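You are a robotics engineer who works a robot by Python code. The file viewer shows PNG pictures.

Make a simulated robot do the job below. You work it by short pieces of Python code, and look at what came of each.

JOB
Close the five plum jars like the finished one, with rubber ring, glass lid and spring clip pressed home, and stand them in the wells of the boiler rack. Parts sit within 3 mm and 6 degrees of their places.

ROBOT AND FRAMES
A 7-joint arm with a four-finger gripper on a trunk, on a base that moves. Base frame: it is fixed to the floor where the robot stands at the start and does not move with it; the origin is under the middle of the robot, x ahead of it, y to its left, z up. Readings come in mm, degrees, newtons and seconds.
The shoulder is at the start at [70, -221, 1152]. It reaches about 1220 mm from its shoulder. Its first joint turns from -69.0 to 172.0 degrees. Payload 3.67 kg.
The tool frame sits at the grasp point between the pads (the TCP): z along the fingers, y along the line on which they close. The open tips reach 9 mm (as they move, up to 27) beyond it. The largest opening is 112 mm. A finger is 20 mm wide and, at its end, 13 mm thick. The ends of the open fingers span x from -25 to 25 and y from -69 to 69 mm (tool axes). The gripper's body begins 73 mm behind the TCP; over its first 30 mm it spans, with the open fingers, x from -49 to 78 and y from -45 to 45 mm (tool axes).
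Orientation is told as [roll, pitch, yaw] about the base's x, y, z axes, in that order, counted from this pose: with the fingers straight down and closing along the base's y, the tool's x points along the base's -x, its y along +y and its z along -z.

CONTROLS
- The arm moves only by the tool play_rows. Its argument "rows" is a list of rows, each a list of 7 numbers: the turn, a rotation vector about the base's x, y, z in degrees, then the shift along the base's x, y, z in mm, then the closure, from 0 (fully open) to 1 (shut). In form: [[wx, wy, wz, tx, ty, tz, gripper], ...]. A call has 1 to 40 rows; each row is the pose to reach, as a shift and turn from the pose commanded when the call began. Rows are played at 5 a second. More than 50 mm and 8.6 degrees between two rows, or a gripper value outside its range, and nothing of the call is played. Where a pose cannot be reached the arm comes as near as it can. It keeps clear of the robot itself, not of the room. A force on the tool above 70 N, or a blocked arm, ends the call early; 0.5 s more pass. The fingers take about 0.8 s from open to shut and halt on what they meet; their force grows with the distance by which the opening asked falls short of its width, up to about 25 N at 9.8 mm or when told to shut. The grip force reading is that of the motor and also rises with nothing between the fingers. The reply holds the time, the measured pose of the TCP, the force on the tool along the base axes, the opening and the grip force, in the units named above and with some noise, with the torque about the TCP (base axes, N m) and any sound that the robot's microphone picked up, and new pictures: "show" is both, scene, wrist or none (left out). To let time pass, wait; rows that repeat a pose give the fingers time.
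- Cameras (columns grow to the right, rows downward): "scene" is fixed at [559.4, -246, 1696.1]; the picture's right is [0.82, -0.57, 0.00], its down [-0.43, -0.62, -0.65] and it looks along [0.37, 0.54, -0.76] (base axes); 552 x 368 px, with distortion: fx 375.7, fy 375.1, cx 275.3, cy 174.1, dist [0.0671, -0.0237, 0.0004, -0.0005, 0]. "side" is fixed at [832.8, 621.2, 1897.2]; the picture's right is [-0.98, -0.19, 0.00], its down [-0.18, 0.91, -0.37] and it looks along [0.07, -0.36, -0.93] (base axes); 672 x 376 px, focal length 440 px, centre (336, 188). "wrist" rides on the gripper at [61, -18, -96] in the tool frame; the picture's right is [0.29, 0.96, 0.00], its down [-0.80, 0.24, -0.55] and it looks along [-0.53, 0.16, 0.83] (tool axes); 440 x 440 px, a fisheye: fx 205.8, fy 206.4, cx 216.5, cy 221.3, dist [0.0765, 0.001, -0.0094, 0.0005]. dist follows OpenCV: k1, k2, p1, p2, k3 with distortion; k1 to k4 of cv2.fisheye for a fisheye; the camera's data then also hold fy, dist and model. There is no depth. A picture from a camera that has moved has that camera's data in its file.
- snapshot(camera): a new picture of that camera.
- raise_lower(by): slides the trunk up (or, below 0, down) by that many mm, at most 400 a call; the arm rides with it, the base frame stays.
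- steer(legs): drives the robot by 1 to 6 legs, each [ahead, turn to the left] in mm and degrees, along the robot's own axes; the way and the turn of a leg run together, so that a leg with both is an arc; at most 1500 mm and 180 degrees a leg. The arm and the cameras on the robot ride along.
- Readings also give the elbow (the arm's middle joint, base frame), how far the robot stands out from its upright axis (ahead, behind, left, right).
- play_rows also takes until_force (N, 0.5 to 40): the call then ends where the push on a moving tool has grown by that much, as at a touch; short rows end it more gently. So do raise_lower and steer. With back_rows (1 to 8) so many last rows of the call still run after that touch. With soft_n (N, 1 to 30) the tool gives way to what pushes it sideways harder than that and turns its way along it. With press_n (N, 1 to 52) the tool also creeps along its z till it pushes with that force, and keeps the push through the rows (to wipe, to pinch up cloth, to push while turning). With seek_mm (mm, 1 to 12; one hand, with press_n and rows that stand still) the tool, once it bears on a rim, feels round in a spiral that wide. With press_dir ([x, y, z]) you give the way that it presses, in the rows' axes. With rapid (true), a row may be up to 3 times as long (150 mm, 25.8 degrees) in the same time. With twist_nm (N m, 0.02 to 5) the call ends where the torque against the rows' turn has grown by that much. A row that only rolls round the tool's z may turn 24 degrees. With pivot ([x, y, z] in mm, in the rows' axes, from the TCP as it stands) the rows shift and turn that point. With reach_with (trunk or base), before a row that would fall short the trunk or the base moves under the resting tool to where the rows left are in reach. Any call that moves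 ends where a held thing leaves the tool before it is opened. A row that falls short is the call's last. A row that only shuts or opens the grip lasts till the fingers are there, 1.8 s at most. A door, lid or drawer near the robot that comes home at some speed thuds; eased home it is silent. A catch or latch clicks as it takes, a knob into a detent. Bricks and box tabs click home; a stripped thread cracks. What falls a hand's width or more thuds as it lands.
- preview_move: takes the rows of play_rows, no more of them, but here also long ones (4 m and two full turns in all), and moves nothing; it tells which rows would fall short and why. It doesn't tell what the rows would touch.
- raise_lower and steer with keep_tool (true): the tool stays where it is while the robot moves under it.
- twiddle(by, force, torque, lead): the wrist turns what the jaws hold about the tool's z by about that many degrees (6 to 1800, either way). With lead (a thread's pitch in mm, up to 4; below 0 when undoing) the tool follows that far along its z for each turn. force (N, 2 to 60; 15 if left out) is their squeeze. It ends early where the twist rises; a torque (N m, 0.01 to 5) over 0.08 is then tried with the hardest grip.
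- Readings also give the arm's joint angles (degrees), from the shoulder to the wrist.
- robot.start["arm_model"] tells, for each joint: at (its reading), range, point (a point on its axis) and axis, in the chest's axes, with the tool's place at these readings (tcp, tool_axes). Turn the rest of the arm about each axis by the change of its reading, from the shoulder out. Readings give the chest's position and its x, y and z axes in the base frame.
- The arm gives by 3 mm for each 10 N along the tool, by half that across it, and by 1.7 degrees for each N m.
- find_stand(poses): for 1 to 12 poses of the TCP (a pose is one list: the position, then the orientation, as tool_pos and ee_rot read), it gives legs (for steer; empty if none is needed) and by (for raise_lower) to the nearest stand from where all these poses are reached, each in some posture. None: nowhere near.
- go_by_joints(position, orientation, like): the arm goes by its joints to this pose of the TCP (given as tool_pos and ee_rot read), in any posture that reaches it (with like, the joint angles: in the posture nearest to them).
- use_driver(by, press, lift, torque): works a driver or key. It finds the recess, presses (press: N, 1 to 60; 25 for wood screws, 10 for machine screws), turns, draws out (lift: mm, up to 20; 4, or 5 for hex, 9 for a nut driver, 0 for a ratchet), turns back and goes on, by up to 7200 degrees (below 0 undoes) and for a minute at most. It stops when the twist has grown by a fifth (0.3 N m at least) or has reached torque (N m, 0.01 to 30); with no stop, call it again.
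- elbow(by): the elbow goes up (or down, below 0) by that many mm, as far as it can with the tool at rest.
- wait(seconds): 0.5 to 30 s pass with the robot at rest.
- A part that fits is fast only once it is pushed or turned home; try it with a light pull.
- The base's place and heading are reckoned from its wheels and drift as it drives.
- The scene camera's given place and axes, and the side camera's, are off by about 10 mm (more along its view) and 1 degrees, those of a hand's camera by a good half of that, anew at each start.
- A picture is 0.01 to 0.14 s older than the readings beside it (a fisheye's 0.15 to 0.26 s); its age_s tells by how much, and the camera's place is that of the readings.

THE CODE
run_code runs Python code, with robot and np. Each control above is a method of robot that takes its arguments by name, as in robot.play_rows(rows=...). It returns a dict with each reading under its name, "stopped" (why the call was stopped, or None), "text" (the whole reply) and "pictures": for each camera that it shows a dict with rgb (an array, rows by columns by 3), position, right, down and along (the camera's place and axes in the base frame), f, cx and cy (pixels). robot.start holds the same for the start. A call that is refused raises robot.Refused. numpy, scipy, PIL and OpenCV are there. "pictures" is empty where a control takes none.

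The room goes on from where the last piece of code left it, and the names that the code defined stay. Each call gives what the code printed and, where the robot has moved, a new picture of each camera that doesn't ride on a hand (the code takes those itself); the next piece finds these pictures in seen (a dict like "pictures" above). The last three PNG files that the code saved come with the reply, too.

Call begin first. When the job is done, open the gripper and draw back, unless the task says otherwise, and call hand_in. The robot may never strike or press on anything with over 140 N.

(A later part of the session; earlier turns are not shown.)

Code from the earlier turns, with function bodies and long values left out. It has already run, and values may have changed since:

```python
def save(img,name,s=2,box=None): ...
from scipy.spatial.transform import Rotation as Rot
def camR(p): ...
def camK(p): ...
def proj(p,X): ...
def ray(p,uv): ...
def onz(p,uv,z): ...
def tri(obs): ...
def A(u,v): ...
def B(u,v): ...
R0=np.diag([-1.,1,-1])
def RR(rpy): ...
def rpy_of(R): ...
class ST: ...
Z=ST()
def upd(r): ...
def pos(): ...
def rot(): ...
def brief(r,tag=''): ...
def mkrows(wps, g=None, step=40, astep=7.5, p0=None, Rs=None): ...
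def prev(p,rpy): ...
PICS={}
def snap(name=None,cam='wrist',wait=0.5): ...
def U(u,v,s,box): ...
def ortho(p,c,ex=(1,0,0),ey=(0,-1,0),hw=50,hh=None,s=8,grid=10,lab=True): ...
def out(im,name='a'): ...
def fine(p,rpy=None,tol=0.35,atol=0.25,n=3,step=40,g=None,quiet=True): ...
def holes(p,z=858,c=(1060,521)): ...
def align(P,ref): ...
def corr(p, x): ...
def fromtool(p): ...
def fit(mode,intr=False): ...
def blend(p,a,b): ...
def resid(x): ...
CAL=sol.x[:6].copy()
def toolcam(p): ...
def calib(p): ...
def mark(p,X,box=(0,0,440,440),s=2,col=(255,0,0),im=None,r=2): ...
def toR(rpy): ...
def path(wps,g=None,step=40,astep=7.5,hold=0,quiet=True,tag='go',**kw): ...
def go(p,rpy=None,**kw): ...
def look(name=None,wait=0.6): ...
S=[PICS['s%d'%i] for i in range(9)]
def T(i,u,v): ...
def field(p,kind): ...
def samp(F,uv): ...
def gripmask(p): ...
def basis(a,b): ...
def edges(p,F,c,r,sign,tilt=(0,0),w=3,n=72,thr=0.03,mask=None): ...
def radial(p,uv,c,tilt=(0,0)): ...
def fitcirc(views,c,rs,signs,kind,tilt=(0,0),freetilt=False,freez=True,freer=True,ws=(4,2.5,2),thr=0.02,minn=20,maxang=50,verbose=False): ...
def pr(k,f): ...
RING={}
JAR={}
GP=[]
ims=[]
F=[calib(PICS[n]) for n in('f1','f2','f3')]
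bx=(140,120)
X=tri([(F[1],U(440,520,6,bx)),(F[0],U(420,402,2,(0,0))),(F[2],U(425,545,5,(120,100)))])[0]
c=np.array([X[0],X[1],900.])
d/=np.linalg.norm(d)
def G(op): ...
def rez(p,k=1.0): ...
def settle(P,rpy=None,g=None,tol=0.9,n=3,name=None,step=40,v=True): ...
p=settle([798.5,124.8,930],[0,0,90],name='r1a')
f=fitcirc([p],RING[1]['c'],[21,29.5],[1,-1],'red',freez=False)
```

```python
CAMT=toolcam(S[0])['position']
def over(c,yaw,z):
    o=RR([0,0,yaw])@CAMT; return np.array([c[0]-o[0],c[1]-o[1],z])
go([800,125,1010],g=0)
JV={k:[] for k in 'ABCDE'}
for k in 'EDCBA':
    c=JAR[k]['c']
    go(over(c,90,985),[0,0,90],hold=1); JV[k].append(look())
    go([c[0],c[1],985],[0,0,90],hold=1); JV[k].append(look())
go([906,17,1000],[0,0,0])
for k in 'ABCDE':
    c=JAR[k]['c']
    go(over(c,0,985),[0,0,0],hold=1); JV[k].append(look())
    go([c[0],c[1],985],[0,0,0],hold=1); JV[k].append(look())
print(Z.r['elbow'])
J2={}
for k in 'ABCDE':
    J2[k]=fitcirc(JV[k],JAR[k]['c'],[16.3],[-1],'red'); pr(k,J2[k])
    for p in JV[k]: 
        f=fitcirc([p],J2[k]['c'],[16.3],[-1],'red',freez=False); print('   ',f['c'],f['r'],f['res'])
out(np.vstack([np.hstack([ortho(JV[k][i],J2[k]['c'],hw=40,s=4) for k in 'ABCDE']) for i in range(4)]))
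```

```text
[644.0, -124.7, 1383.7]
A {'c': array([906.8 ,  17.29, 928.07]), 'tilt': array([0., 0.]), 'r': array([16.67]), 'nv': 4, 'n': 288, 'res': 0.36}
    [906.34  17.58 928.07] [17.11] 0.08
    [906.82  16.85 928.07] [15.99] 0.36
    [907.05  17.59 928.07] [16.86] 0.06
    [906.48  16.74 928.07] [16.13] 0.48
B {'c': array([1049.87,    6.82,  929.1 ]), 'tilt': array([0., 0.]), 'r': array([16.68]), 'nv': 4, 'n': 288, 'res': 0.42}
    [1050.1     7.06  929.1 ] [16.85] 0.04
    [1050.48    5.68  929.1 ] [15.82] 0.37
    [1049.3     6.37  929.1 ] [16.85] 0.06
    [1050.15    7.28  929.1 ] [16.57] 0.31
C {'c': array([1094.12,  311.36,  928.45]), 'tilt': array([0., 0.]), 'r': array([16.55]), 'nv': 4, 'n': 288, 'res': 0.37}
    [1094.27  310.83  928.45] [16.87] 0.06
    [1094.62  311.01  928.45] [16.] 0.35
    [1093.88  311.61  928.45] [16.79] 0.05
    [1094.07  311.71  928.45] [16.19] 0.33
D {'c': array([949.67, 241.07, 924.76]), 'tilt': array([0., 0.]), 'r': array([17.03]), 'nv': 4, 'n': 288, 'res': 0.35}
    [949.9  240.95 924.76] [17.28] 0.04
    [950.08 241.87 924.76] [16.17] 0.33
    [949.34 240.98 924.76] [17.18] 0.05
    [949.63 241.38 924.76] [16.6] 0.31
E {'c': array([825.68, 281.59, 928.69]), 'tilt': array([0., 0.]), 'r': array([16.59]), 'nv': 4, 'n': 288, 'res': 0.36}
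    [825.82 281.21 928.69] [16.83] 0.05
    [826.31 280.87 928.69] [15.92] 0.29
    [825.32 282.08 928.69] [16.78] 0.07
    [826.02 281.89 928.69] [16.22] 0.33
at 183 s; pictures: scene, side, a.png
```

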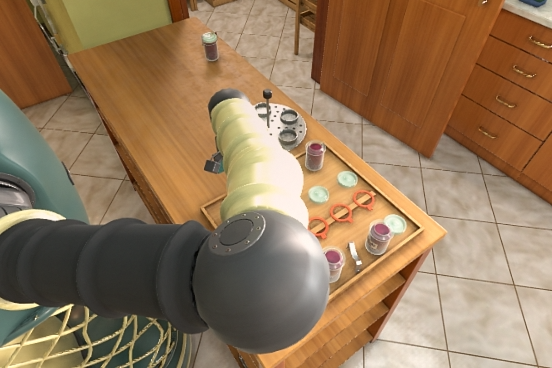

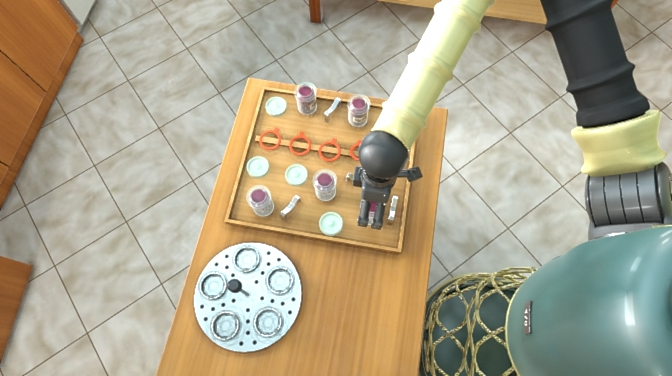

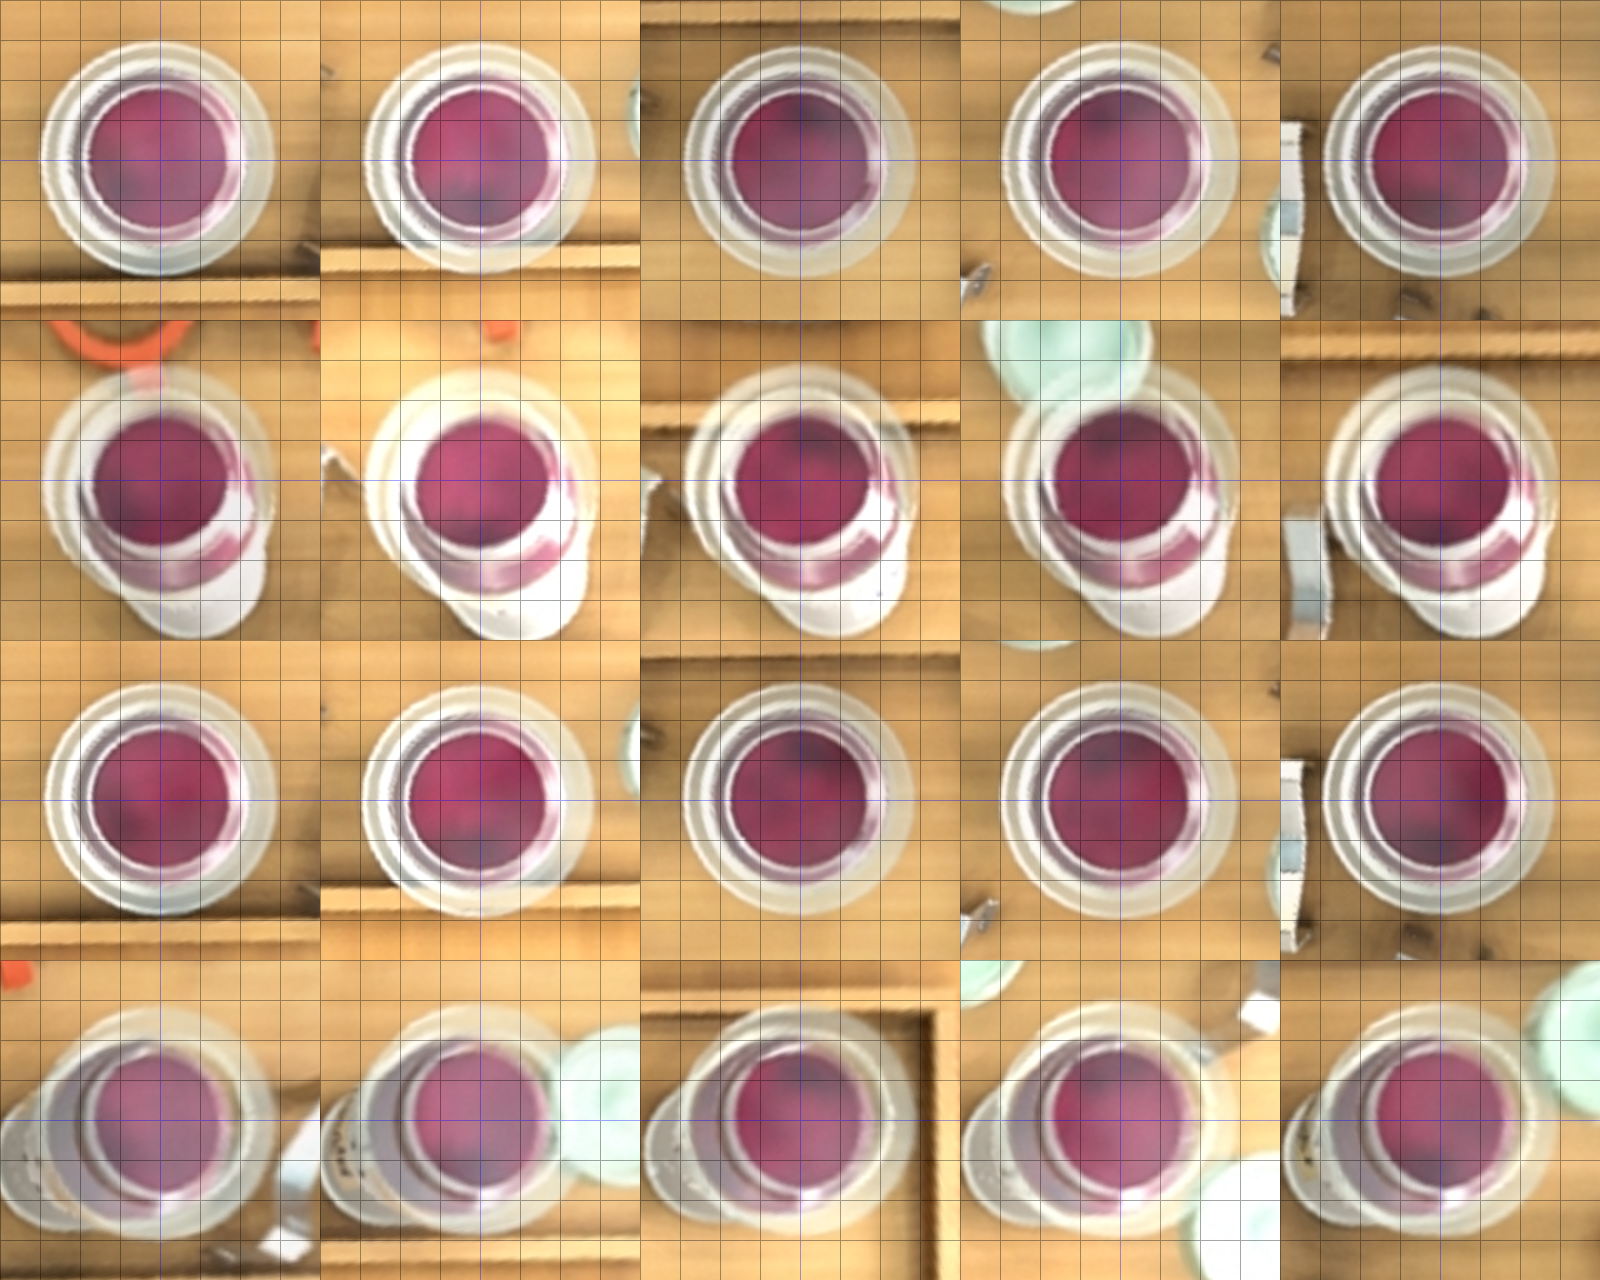

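```python
JC={'A':[906.7,17.6],'B':[1049.7,6.7],'C':[1094.1,311.2],'D':[949.6,241.0],'E':[825.6,281.6]}
JC={k:np.array(v) for k,v in JC.items()}
def touch(z,f=3,step=1.5,tag='touch',xy=None):
    P=Z.cp.copy(); P[2]=z
    if xy is not None: P[:2]=xy
    c0=Z.cp.copy(); R_=Z.cR.copy()
    rows=mkrows([(P,R_)],step=step,p0=Z.cp,Rs=Z.cR); rows+=[rows[-1]]*2
    r=upd(robot.play_rows(rows=rows[:40],until_force=f))
    snd=[ (k,v) for k,v in r.items() if 'sound' in k or 'heard' in k]
    p=look()
    zz=(p['tp'][2]+(p['cp']+p['e2'])[2])/2
    if r['stopped']: Z.cp=np.array([P[0],P[1],zz])
    else: Z.cp=P
    p['z']=zz; p['hit']=bool(r['stopped'])
    ex={k:v for k,v in r.items() if k not in('stopped','t','tool_pos','ee_rot','contact_force','torque','opening','grip_force','joint angles','elbow','trunk travel left (down, up)','robot x, y, heading','stands out','chest position','chest axes','text','pictures') and not k.startswith('joints allow') and not k.startswith('stopped in')}
    print(tag,'hit' if r['stopped'] else 'NO HIT','z %.1f'%zz,'xy',((p['tp']+p['cp']+p['e2'])/2)[:2],'F',r['contact_force'],Z.r['mean force'],'T',Z.r['torque'],'open',Z.r['opening'],ex, (r['stopped'] or '')[:60])
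    return p
go([900,200,1010],[0,0,45],g=G(66))
go([961,131.8,990],[0,0,90.5])
p=settle([961,131.8,905],[0,0,90.5])
f=fitcirc([p],[961,131.8,859.3],[21,29.5],[1,-1],'red',freez=False); pr(3,f)
save(p,'a',2)
```

```text
settle [961.  131.8 905. ] [[-0.9, -1.2, -1.3], [-1.4, 0.5, -0.4], [0.3, 1.3, 0.2]] [0.1 0.  0.3]
3 {'c': array([961.43, 131.34, 859.3 ]), 'tilt': array([0., 0.]), 'r': array([21.47, 29.54]), 'nv': 1, 'n': 140, 'res': 0.29}
at 191 s; pictures: scene, side, a.png
```

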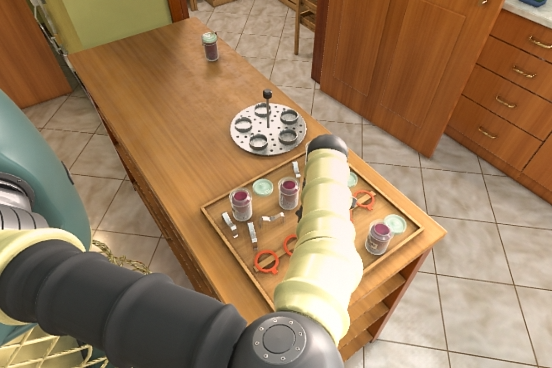

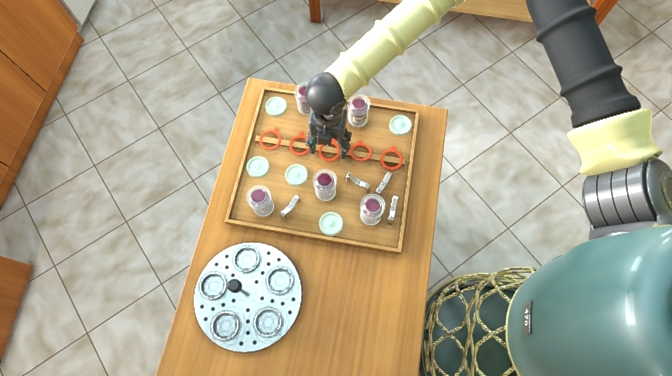

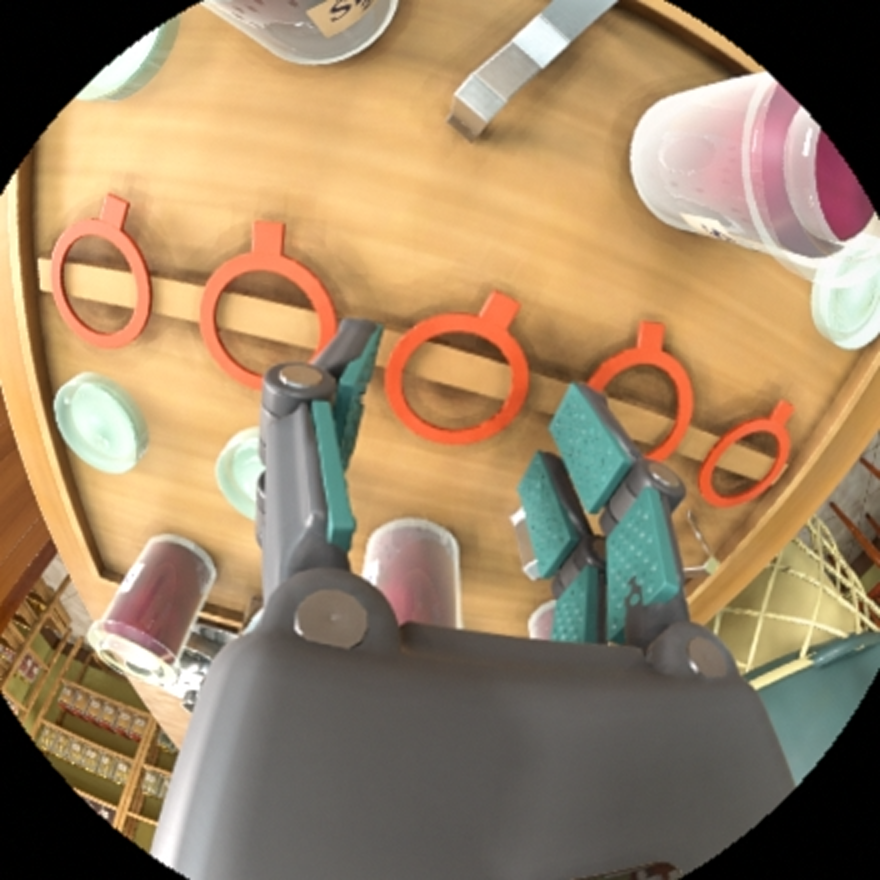

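```python
p=touch(874,3,xy=[961.2,131.5])
f=fitcirc([p],[961,131.8,859.3],[21,29.5],[1,-1],'red',freez=False); pr(3,f)
save(p,'a',5,(130,110,350,290))
```

```text
touch hit z 881.6 xy [961.77 133.47] F [0.2, 1.1, 1.6] [0.68, 1.1, 1.87] T [-0.02, 0.06, -0.06] open 65.7 {} stopped in row 19: the force on the tool changed by as much 
3 {'c': array([961.82, 131.86, 859.3 ]), 'tilt': array([0., 0.]), 'r': array([21.85, 29.59]), 'nv': 1, 'n': 117, 'res': 0.27}
at 196 s; pictures: scene, side, a.png
```

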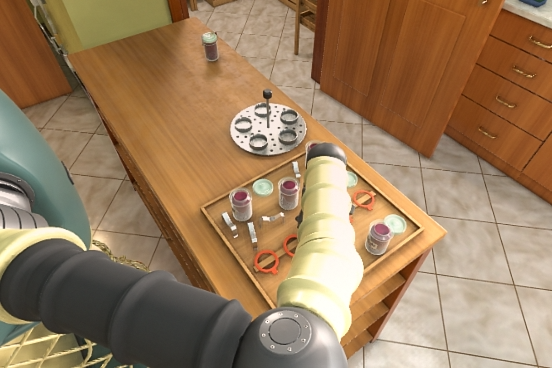

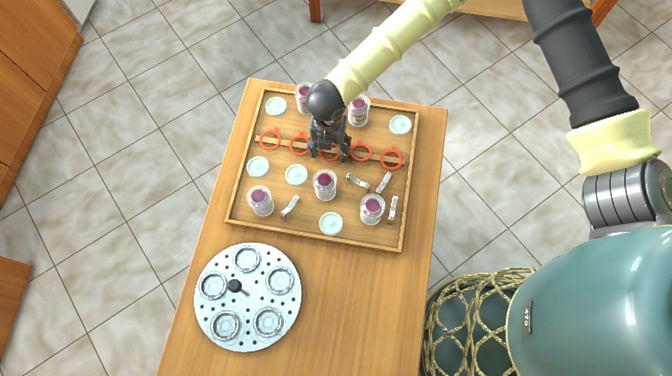

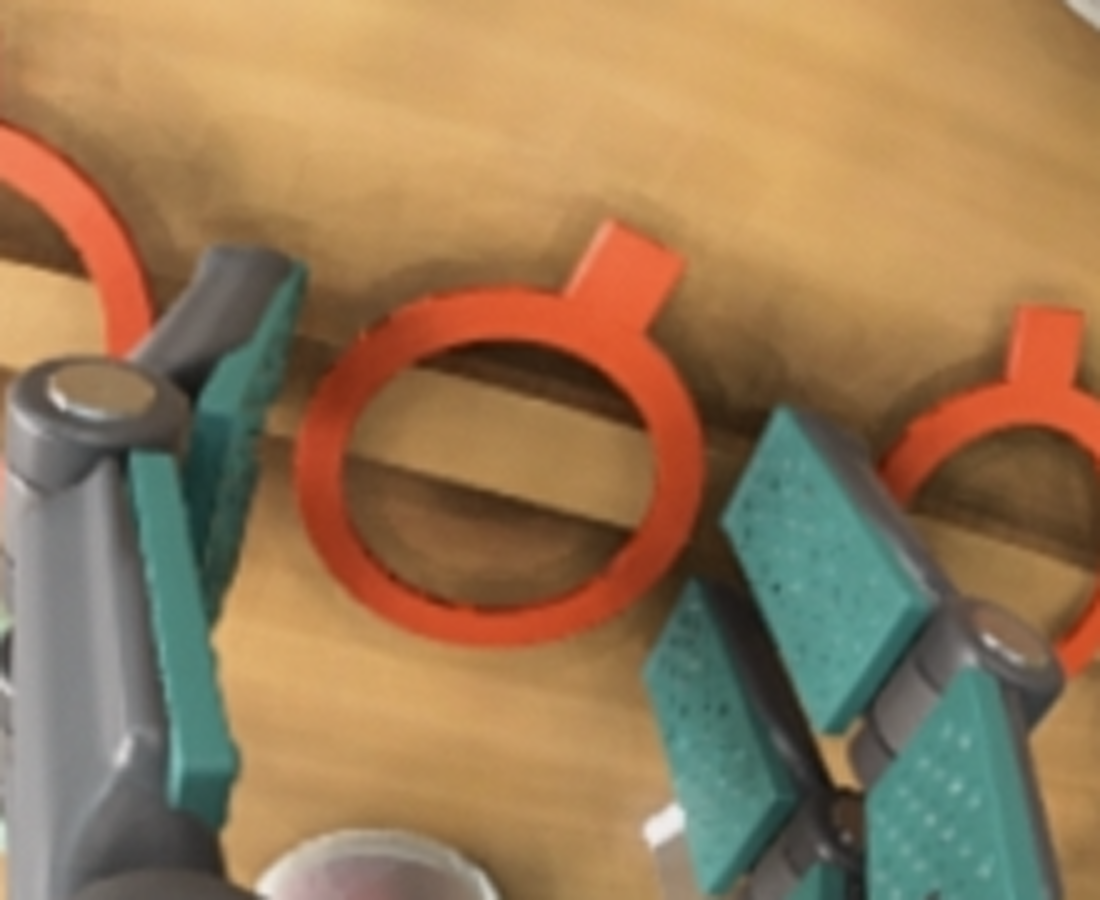

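```python
go([961.3,130.5,882.6],hold=1)
r=go(Z.cp,g=G(51),hold=4,quiet=False)
p=look(); print(Z.r['mean force'],Z.r['opening'],Z.r['grip_force'])
go(Z.cp+[0,0,25],step=6,hold=1,quiet=False)
p=look('h3'); t=toolcam(p); t['mask']=gripmask(p)
def held(p,kind,rs,signs,z,freez=False,ws=(4,2.5,2),c=(0,0),freer=None,**kw):
    # fit in a frame aligned with the tool but z up: X=(-xt, yt, -zt)
    q=dict(p); q['tp']=np.zeros(3); q['tR']=R0; t=corr(fromtool(q),CAL); t.pop('mask',None)
    return fitcirc([t],[c[0],c[1],-z],rs,signs,kind,freez=freez,freer=(not freez) if freer is None else freer,ws=ws,**kw),t
f,t=held(p,'red',[21.85,29.5],[1,-1],23); pr('held',f)
f,t=held(p,'red',[21.85,29.5],[1,-1],23,freez=True,freetilt=True); pr('held',f)
save(p,'a',5,(130,110,350,290))
```

```text
go t 198.2 p [960.3, 132.8, 883.0] r [0.0, -0.1, 90.8] F [-0.3, -0.8, 1.1] T [-0.04, 0.02, 0.04] open 56.9 gf 12.6  {'mean force': [-0.57, -0.18, 1.5], "joints allow a turn about the tool's z of": [320.0, -130.0]}
[-0.53, -0.5, 1.54] 56.9 12.3
go t 200.2 p [961.0, 131.5, 907.6] r [0.0, -0.1, 90.8] F [0.3, 0.5, -0.5] T [0.04, 0.01, -0.01] open 56.9 gf 12.4  {"joints allow a turn about the tool's z of": [320.0, -130.0]}
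held {'c': array([  0.56,  -0.45, -23.  ]), 'tilt': array([0., 0.]), 'r': array([22.28, 29.37]), 'nv': 1, 'n': 116, 'res': 0.22}
held {'c': array([ -1.08,  -1.3 , -19.66]), 'tilt': array([0.65, 2.5 ]), 'r': array([21.85, 29.5 ]), 'nv': 1, 'n': 113, 'res': 0.17}
at 201 s; pictures: scene, side, a.png
```

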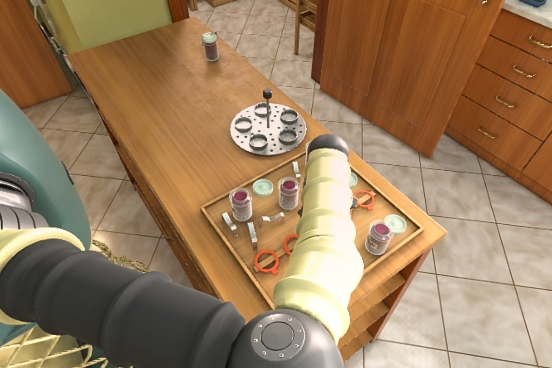

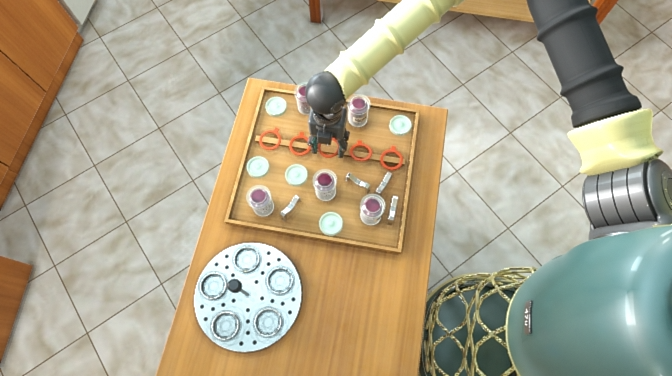

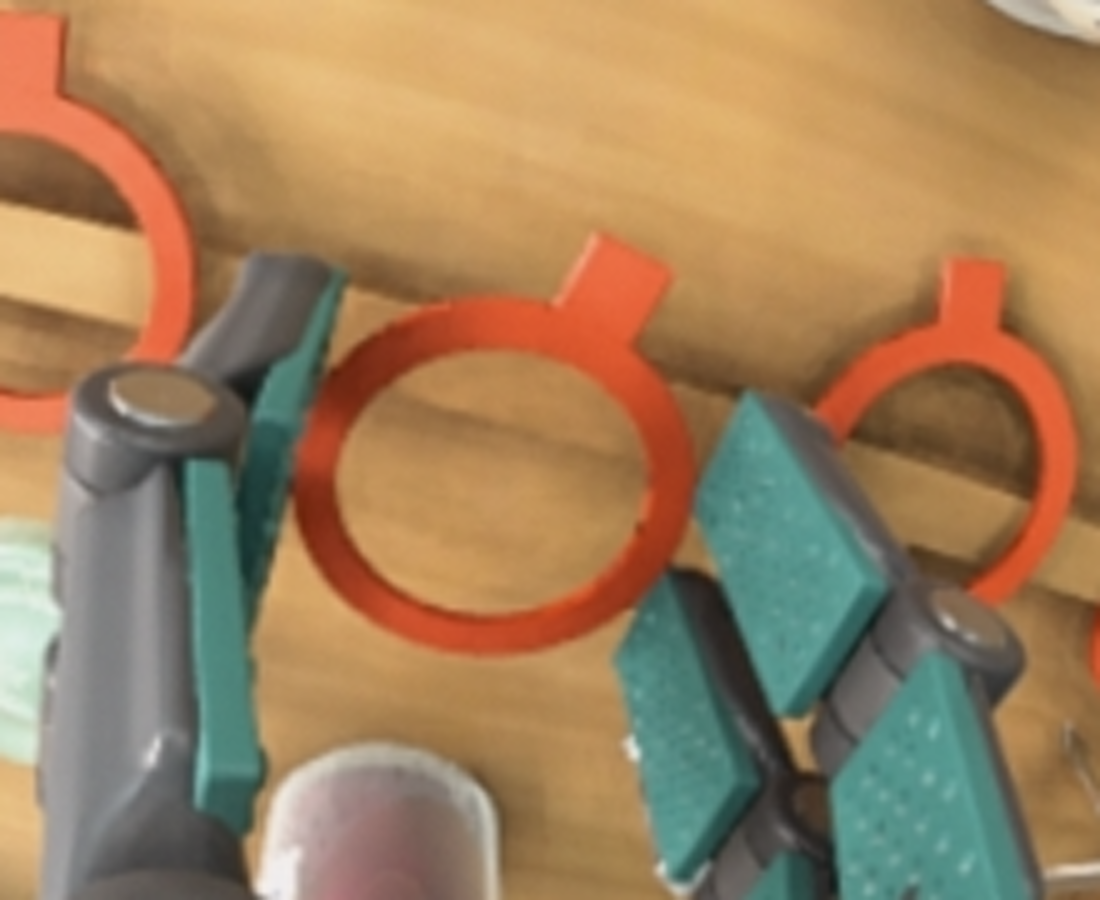

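```python
path([([961,131,985],None),([949.6,241,985],None)],step=30)
p=settle([949.6,241.0,972],[0,0,90.5])
f,t=held(p,'red',[22.2,29.4],[1,-1],22.5); pr('held',f)
def circ(c,r,n=48): 
    a=np.linspace(0,2*np.pi,n,endpoint=False); return np.c_[c[0]+r*np.cos(a),c[1]+r*np.sin(a),np.full(n,c[2])]
bx=(130,110,350,290)
im=mark(p,circ([*JC['D'],932],21),bx,5,(0,0,255)); im=mark(p,circ([*JC['D'],924],29),bx,5,(0,255,0),im); out(im)
```

```text
settle [949.6 241.  972. ] [[-0.5, 0.3, -1.9], [-0.4, 1.5, 0.2], [0.7, 0.4, 0.3]] [-0.5 -0.1  0.3]
held {'c': array([  0.31,  -0.55, -22.5 ]), 'tilt': array([0., 0.]), 'r': array([22.43, 29.  ]), 'nv': 1, 'n': 104, 'res': 0.2}
at 207 s; pictures: scene, side, a.png
```

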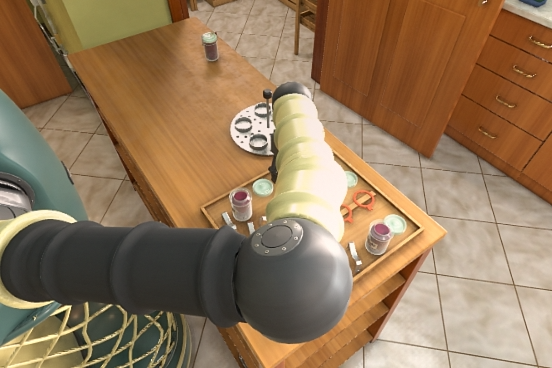

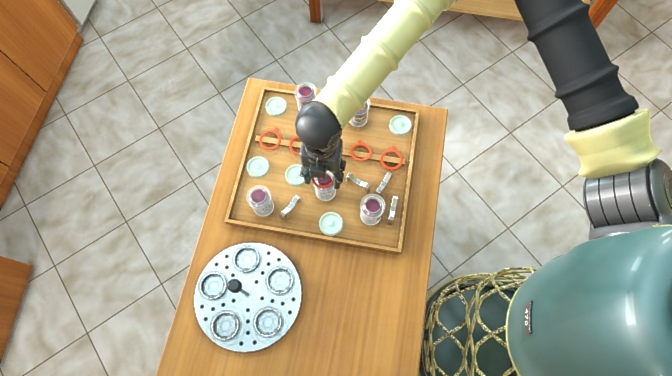

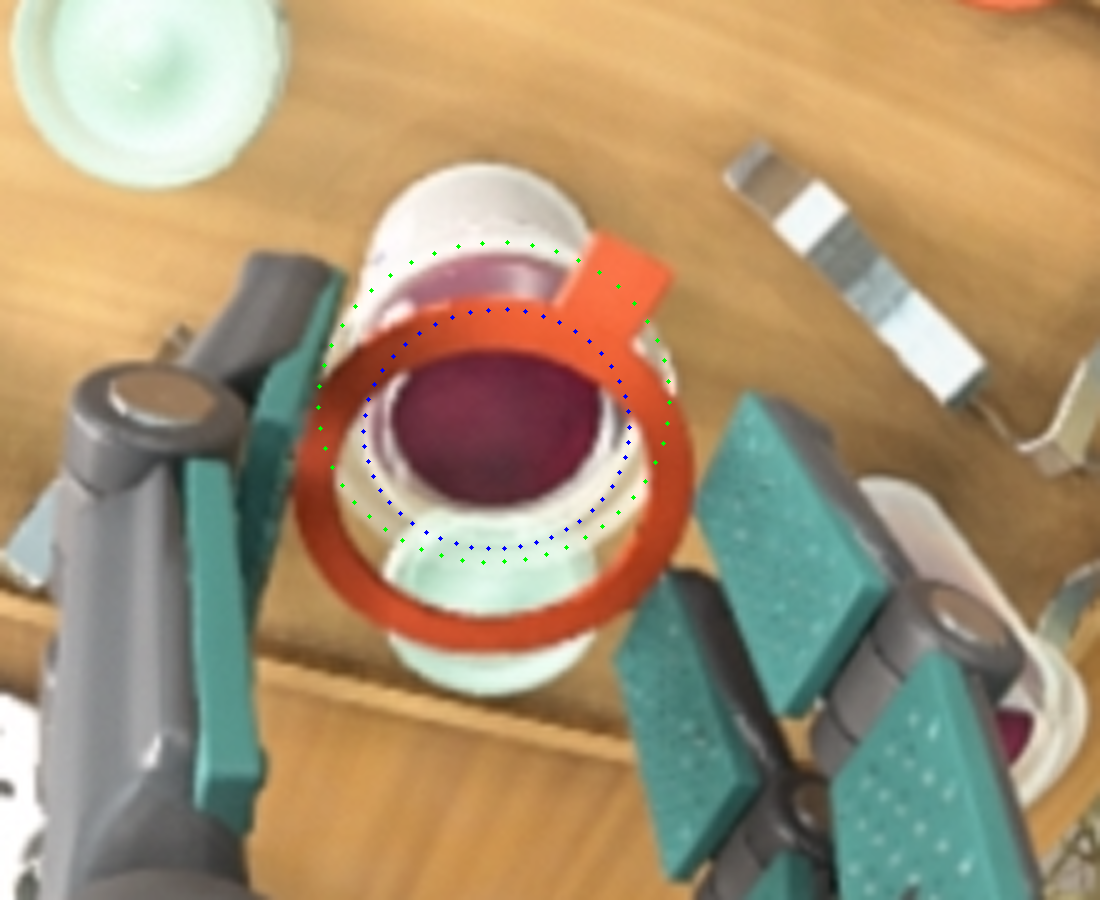

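```python
p=settle([949.3,240.8,961],[0,0,90.5],step=5)
im1=mark(p,circ([*JC['D'],932],21),bx,4,(0,0,255))
p=touch(942,2,step=1)
im2=mark(p,circ([*JC['D'],932],21),bx,4,(0,0,255))
f,t=held(p,'red',[22.2,29.4],[1,-1],22.5); pr('held',f)
out(np.hstack([im1,im2]))
```

```text
settle [949.3 240.8 961. ] [[0.1, 0.7, 1.2], [0.6, -0.8, -0.6], [0.8, -0.4, -0.0]] [ 0.1 -0.  -0.1]
touch hit z 952.7 xy [949.12 241.51] F [0.3, 0.6, 1.1] [0.03, -0.52, 0.94] T [-0.02, -0.04, -0.02] open 56.9 {} stopped in row 11: the force on the tool changed by as much 
held {'c': array([  0.42,  -0.56, -22.5 ]), 'tilt': array([0., 0.]), 'r': array([22.39, 29.02]), 'nv': 1, 'n': 118, 'res': 0.16}
at 214 s; pictures: scene, side, a.png
```

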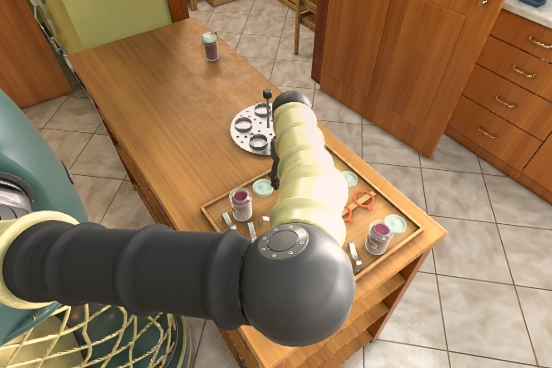

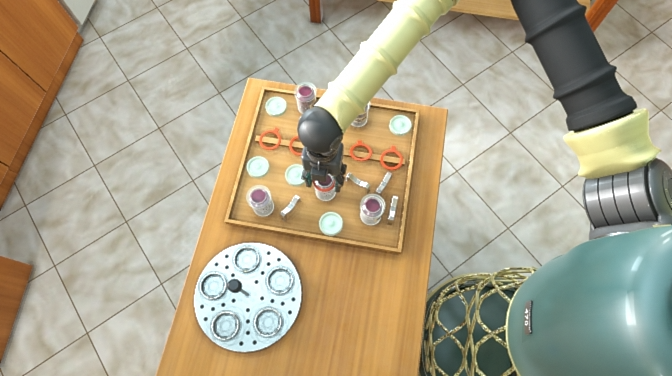

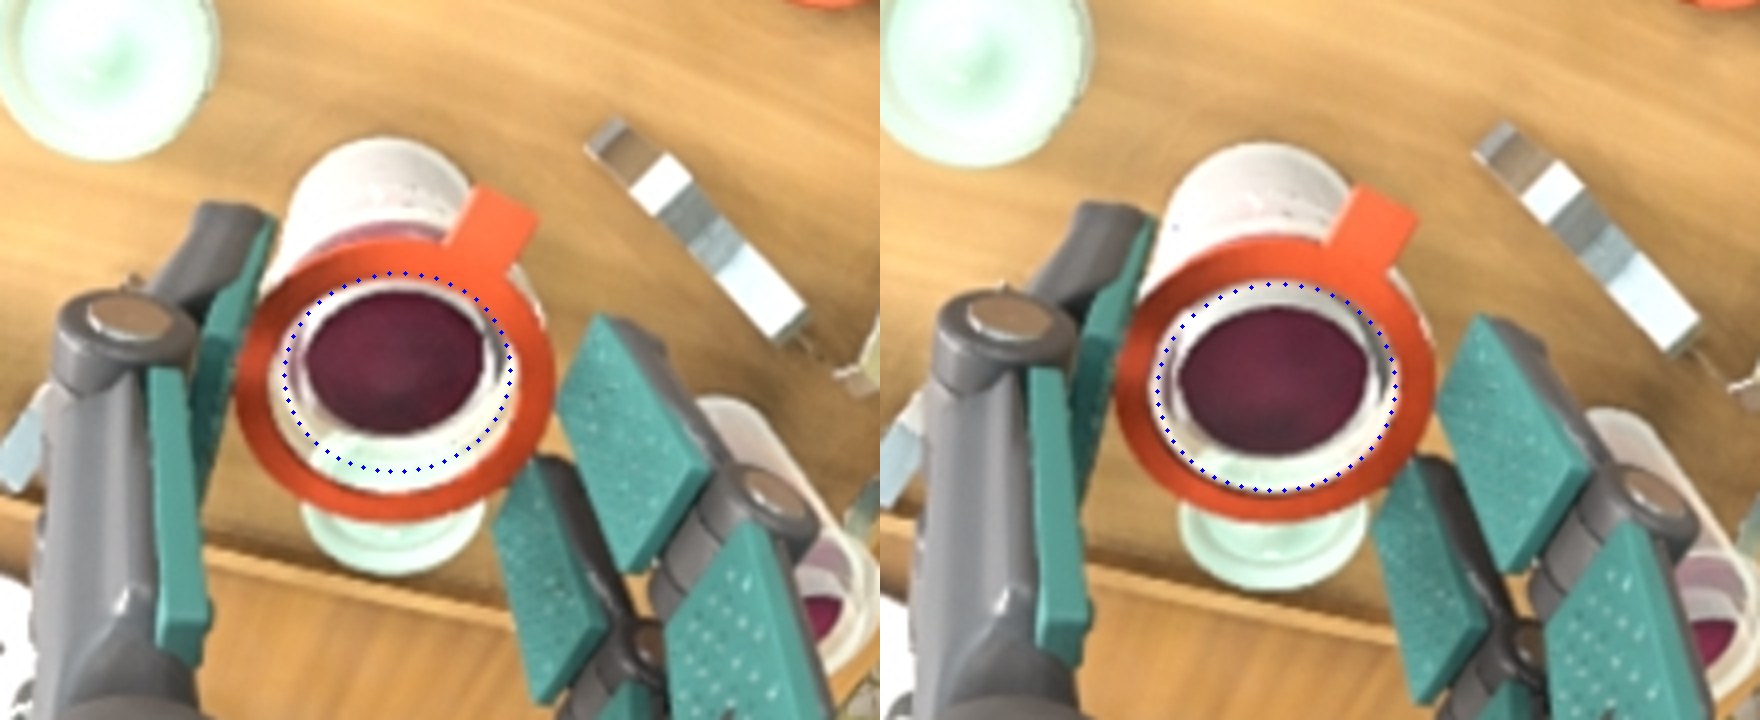

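```python
p=touch(944,6,step=0.7)
print(Z.r['text'])
r=upd(robot.wait(seconds=1)); brief(r)
f,t=held(p,'red',[22.2,29.4],[1,-1],22.5); pr('held',f)
save(p,'a',5,bx)
```

```text
touch hit z 952.4 xy [947.5  241.34] F [0.2, -0.8, 1.3] [1.35, -0.58, 1.94] T [-0.05, -0.09, -0.02] open 56.9 {} stopped in row 7: the force on the tool changed by as much a
t: 216.3
tool_pos: [947.7, 240.9, 952.6]
ee_rot: [-0.1, 0.1, 90.4]
contact_force: [1.7, -0.9, 2.5]
mean force: [1.35, -0.58, 1.94]
torque: [-0.05, -0.09, -0.02]
opening: 56.9
grip_force: 12.3
joint angles: [125.4, 51.5, 48.5, 119.2, -76.8, -69.5, -32.1]
elbow: [678.5, -124.4, 1335.9]
trunk travel left (down, up): [-602.0, 238.0]
robot x, y, heading: [303.3, 480.3, 0.8]
stands out: [702.0, 280.0, 300.0, 707.0]
chest position: [304.4, 481.4, 1152.4]
chest axes: [[0.9999, 0.0153, -0.0001], [-0.0153, 0.9999, 0.0006], [0.0001, -0.0006, 1.0]]
 t 217.3 p [947.7, 240.9, 952.6] r [-0.1, 0.1, 90.4] F [0.4, -0.8, 1.8] T [-0.01, -0.07, -0.01] open 56.9 gf 12.6  {'mean force': [0.94, -0.79, 1.93]}
held {'c': array([  0.43,  -0.76, -22.5 ]), 'tilt': array([0., 0.]), 'r': array([22.5 , 29.08]), 'nv': 1, 'n': 118, 'res': 0.23}
at 217 s; pictures: scene, side, a.png
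```

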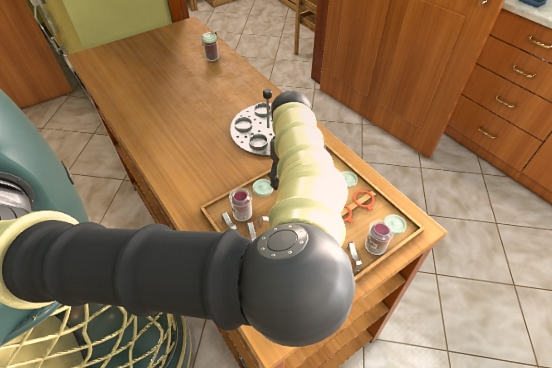

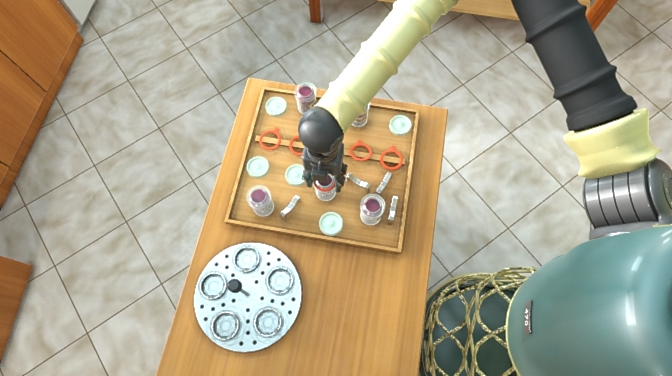

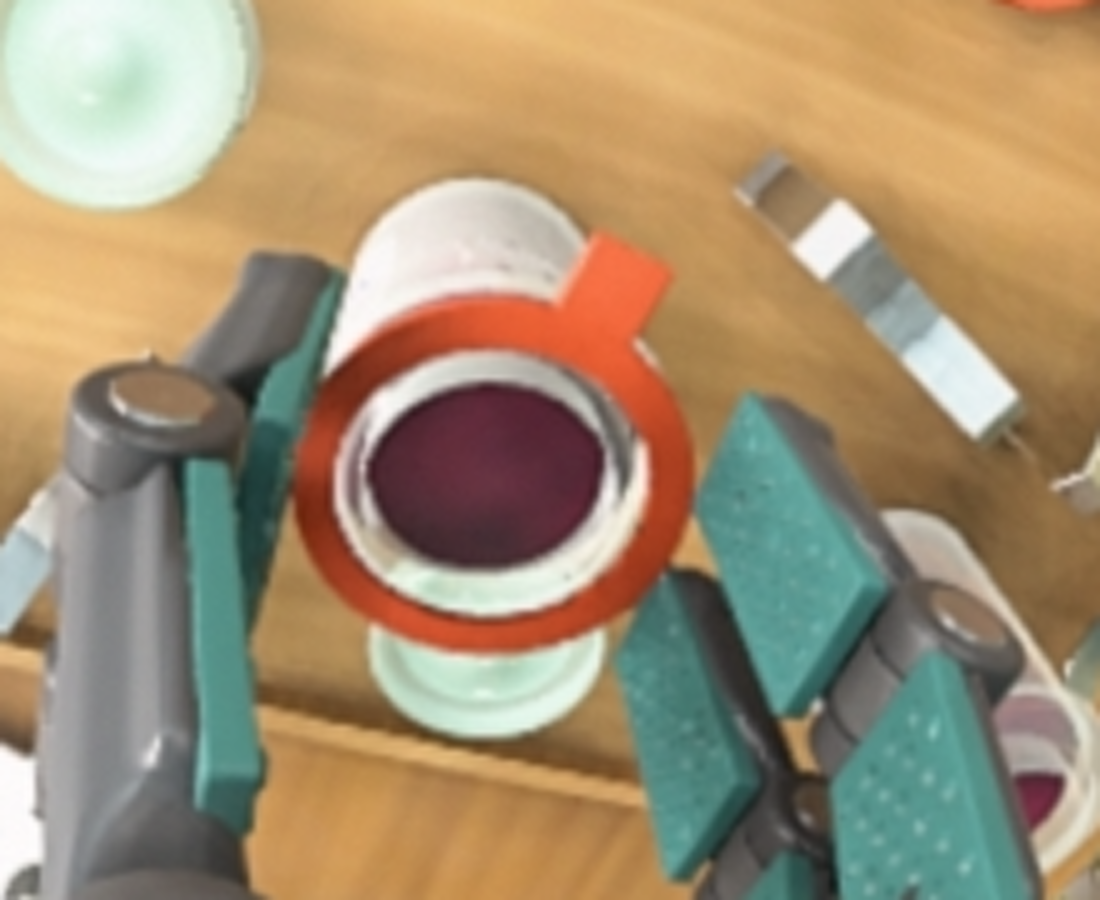

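```python
go([949.0,241,953.3],hold=1)
go(Z.cp,g=G(68),hold=3,quiet=False)
go([949.6,241,968],step=8,hold=1)
p=look(); f=fitcirc([p],[*JC['D'],930],[22.2,29.2],[1,-1],'red',freez=False); pr('ring on D',f)
im1=mark(p,circ([*JC['D'],930],29),bx,4,(0,0,255))
p=settle([949.6,241,965],[0,0,90.5],g=G(47),step=5)
p=touch(948,3,step=1)
r=go(Z.cp,hold=9,press_n=15,quiet=False)
print(r['text'])
p=look(); im2=mark(p,circ([*JC['D'],930],29),bx,4,(0,0,255))
out(np.hstack([im1,im2]))
go([949.6,241,975],step=8,hold=1)
```

```text
go t 219.0 p [945.7, 241.3, 953.2] r [0.0, 0.0, 90.4] F [-0.5, -0.7, 0.7] T [0.02, -0.01, 0.01] open 67.7 gf 0.1  {'mean force': [0.13, 0.1, 0.13], "joints allow a turn about the tool's z of": [290.0, -140.0]}
ring on D {'c': array([948.94, 241.55, 930.  ]), 'tilt': array([0., 0.]), 'r': array([22.19, 28.84]), 'nv': 1, 'n': 140, 'res': 0.19}
settle [949.6 241.  965. ] [[-0.5, -0.3, -0.0]] [ 0.   0.1 -0.1]
touch hit z 955.9 xy [948.34 241.98] F [-0.5, 0.2, -0.1] [0.17, -0.15, 0.59] T [0.01, -0.02, 0.01] open 46.8 {} stopped in row 10: the force on the tool changed by as much 
go t 227.1 p [949.0, 242.4, 955.2] r [-0.1, 0.1, 90.4] F [-0.5, -1.0, 16.5] T [-0.05, 0.03, 0.0] open 47.5 gf 1.5  {'mean force': [-0.34, -0.74, 13.98], "joints allow a turn about the tool's z of": [290.0, -140.0]}
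t: 227.1
tool_pos: [949.0, 242.4, 955.2]
ee_rot: [-0.1, 0.1, 90.4]
contact_force: [-0.5, -1.0, 16.5]
mean force: [-0.34, -0.74, 13.98]
torque: [-0.05, 0.03, 0.0]
opening: 47.5
grip_force: 1.5
joint angles: [126.0, 51.0, 47.9, 118.9, -76.1, -69.2, -32.5]
elbow: [681.2, -121.4, 1338.5]
joints allow a turn about the tool's z of: [290.0, -140.0]
trunk travel left (down, up): [-602.0, 238.0]
robot x, y, heading: [303.3, 480.3, 0.8]
stands out: [703.0, 280.0, 300.0, 705.0]
chest position: [304.2, 481.7, 1154.7]
chest axes: [[0.9999, 0.0154, 0.0008], [-0.0154, 0.9999, 0.0002], [-0.0008, -0.0002, 1.0]]
at 229 s; pictures: scene, side, a.png
```

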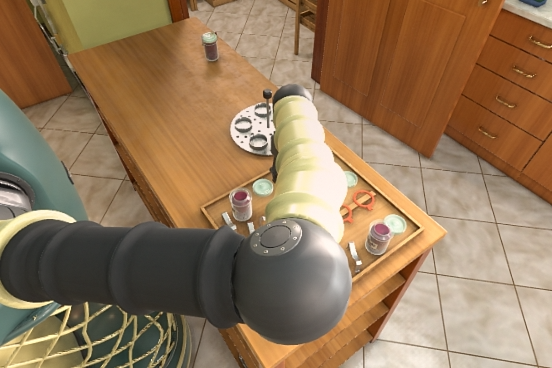

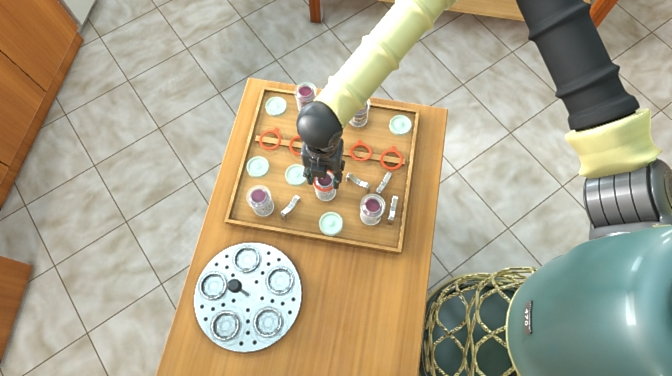

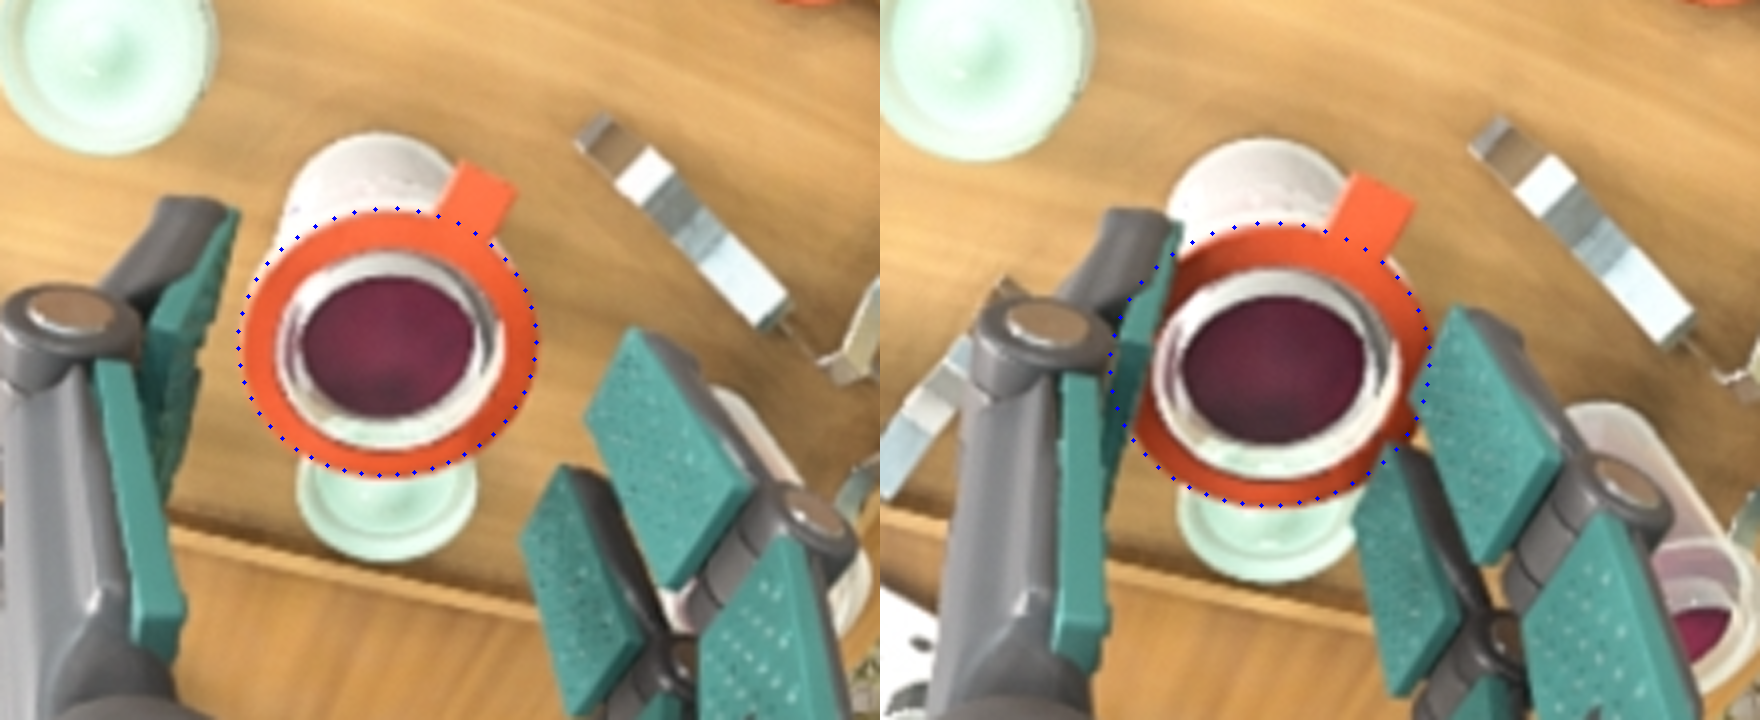

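```python
go([950,195,1000],[0,-20,90],step=20)
go([945,195,972],[0,-48,90],hold=1,step=20)
p=look('jd'); print(p['position'],Z.r['elbow'])
def sideview(p,c,hw=45,hh=35,s=10):
    c=np.array(c,float); d=c-p['position']; d[2]=0; d/=np.linalg.norm(d)
    return ortho(p,c,(d[1],-d[0],0),(0,0,-1),hw,hh,s)
out(sideview(p,[*JC['D'],930]))
go([950,170,1010],[0,0,90],step=25)
```

```text
[972.84  70.64 982.55] [551.7, -229.4, 1206.7]
at 234 s; pictures: scene, side, a.png
```

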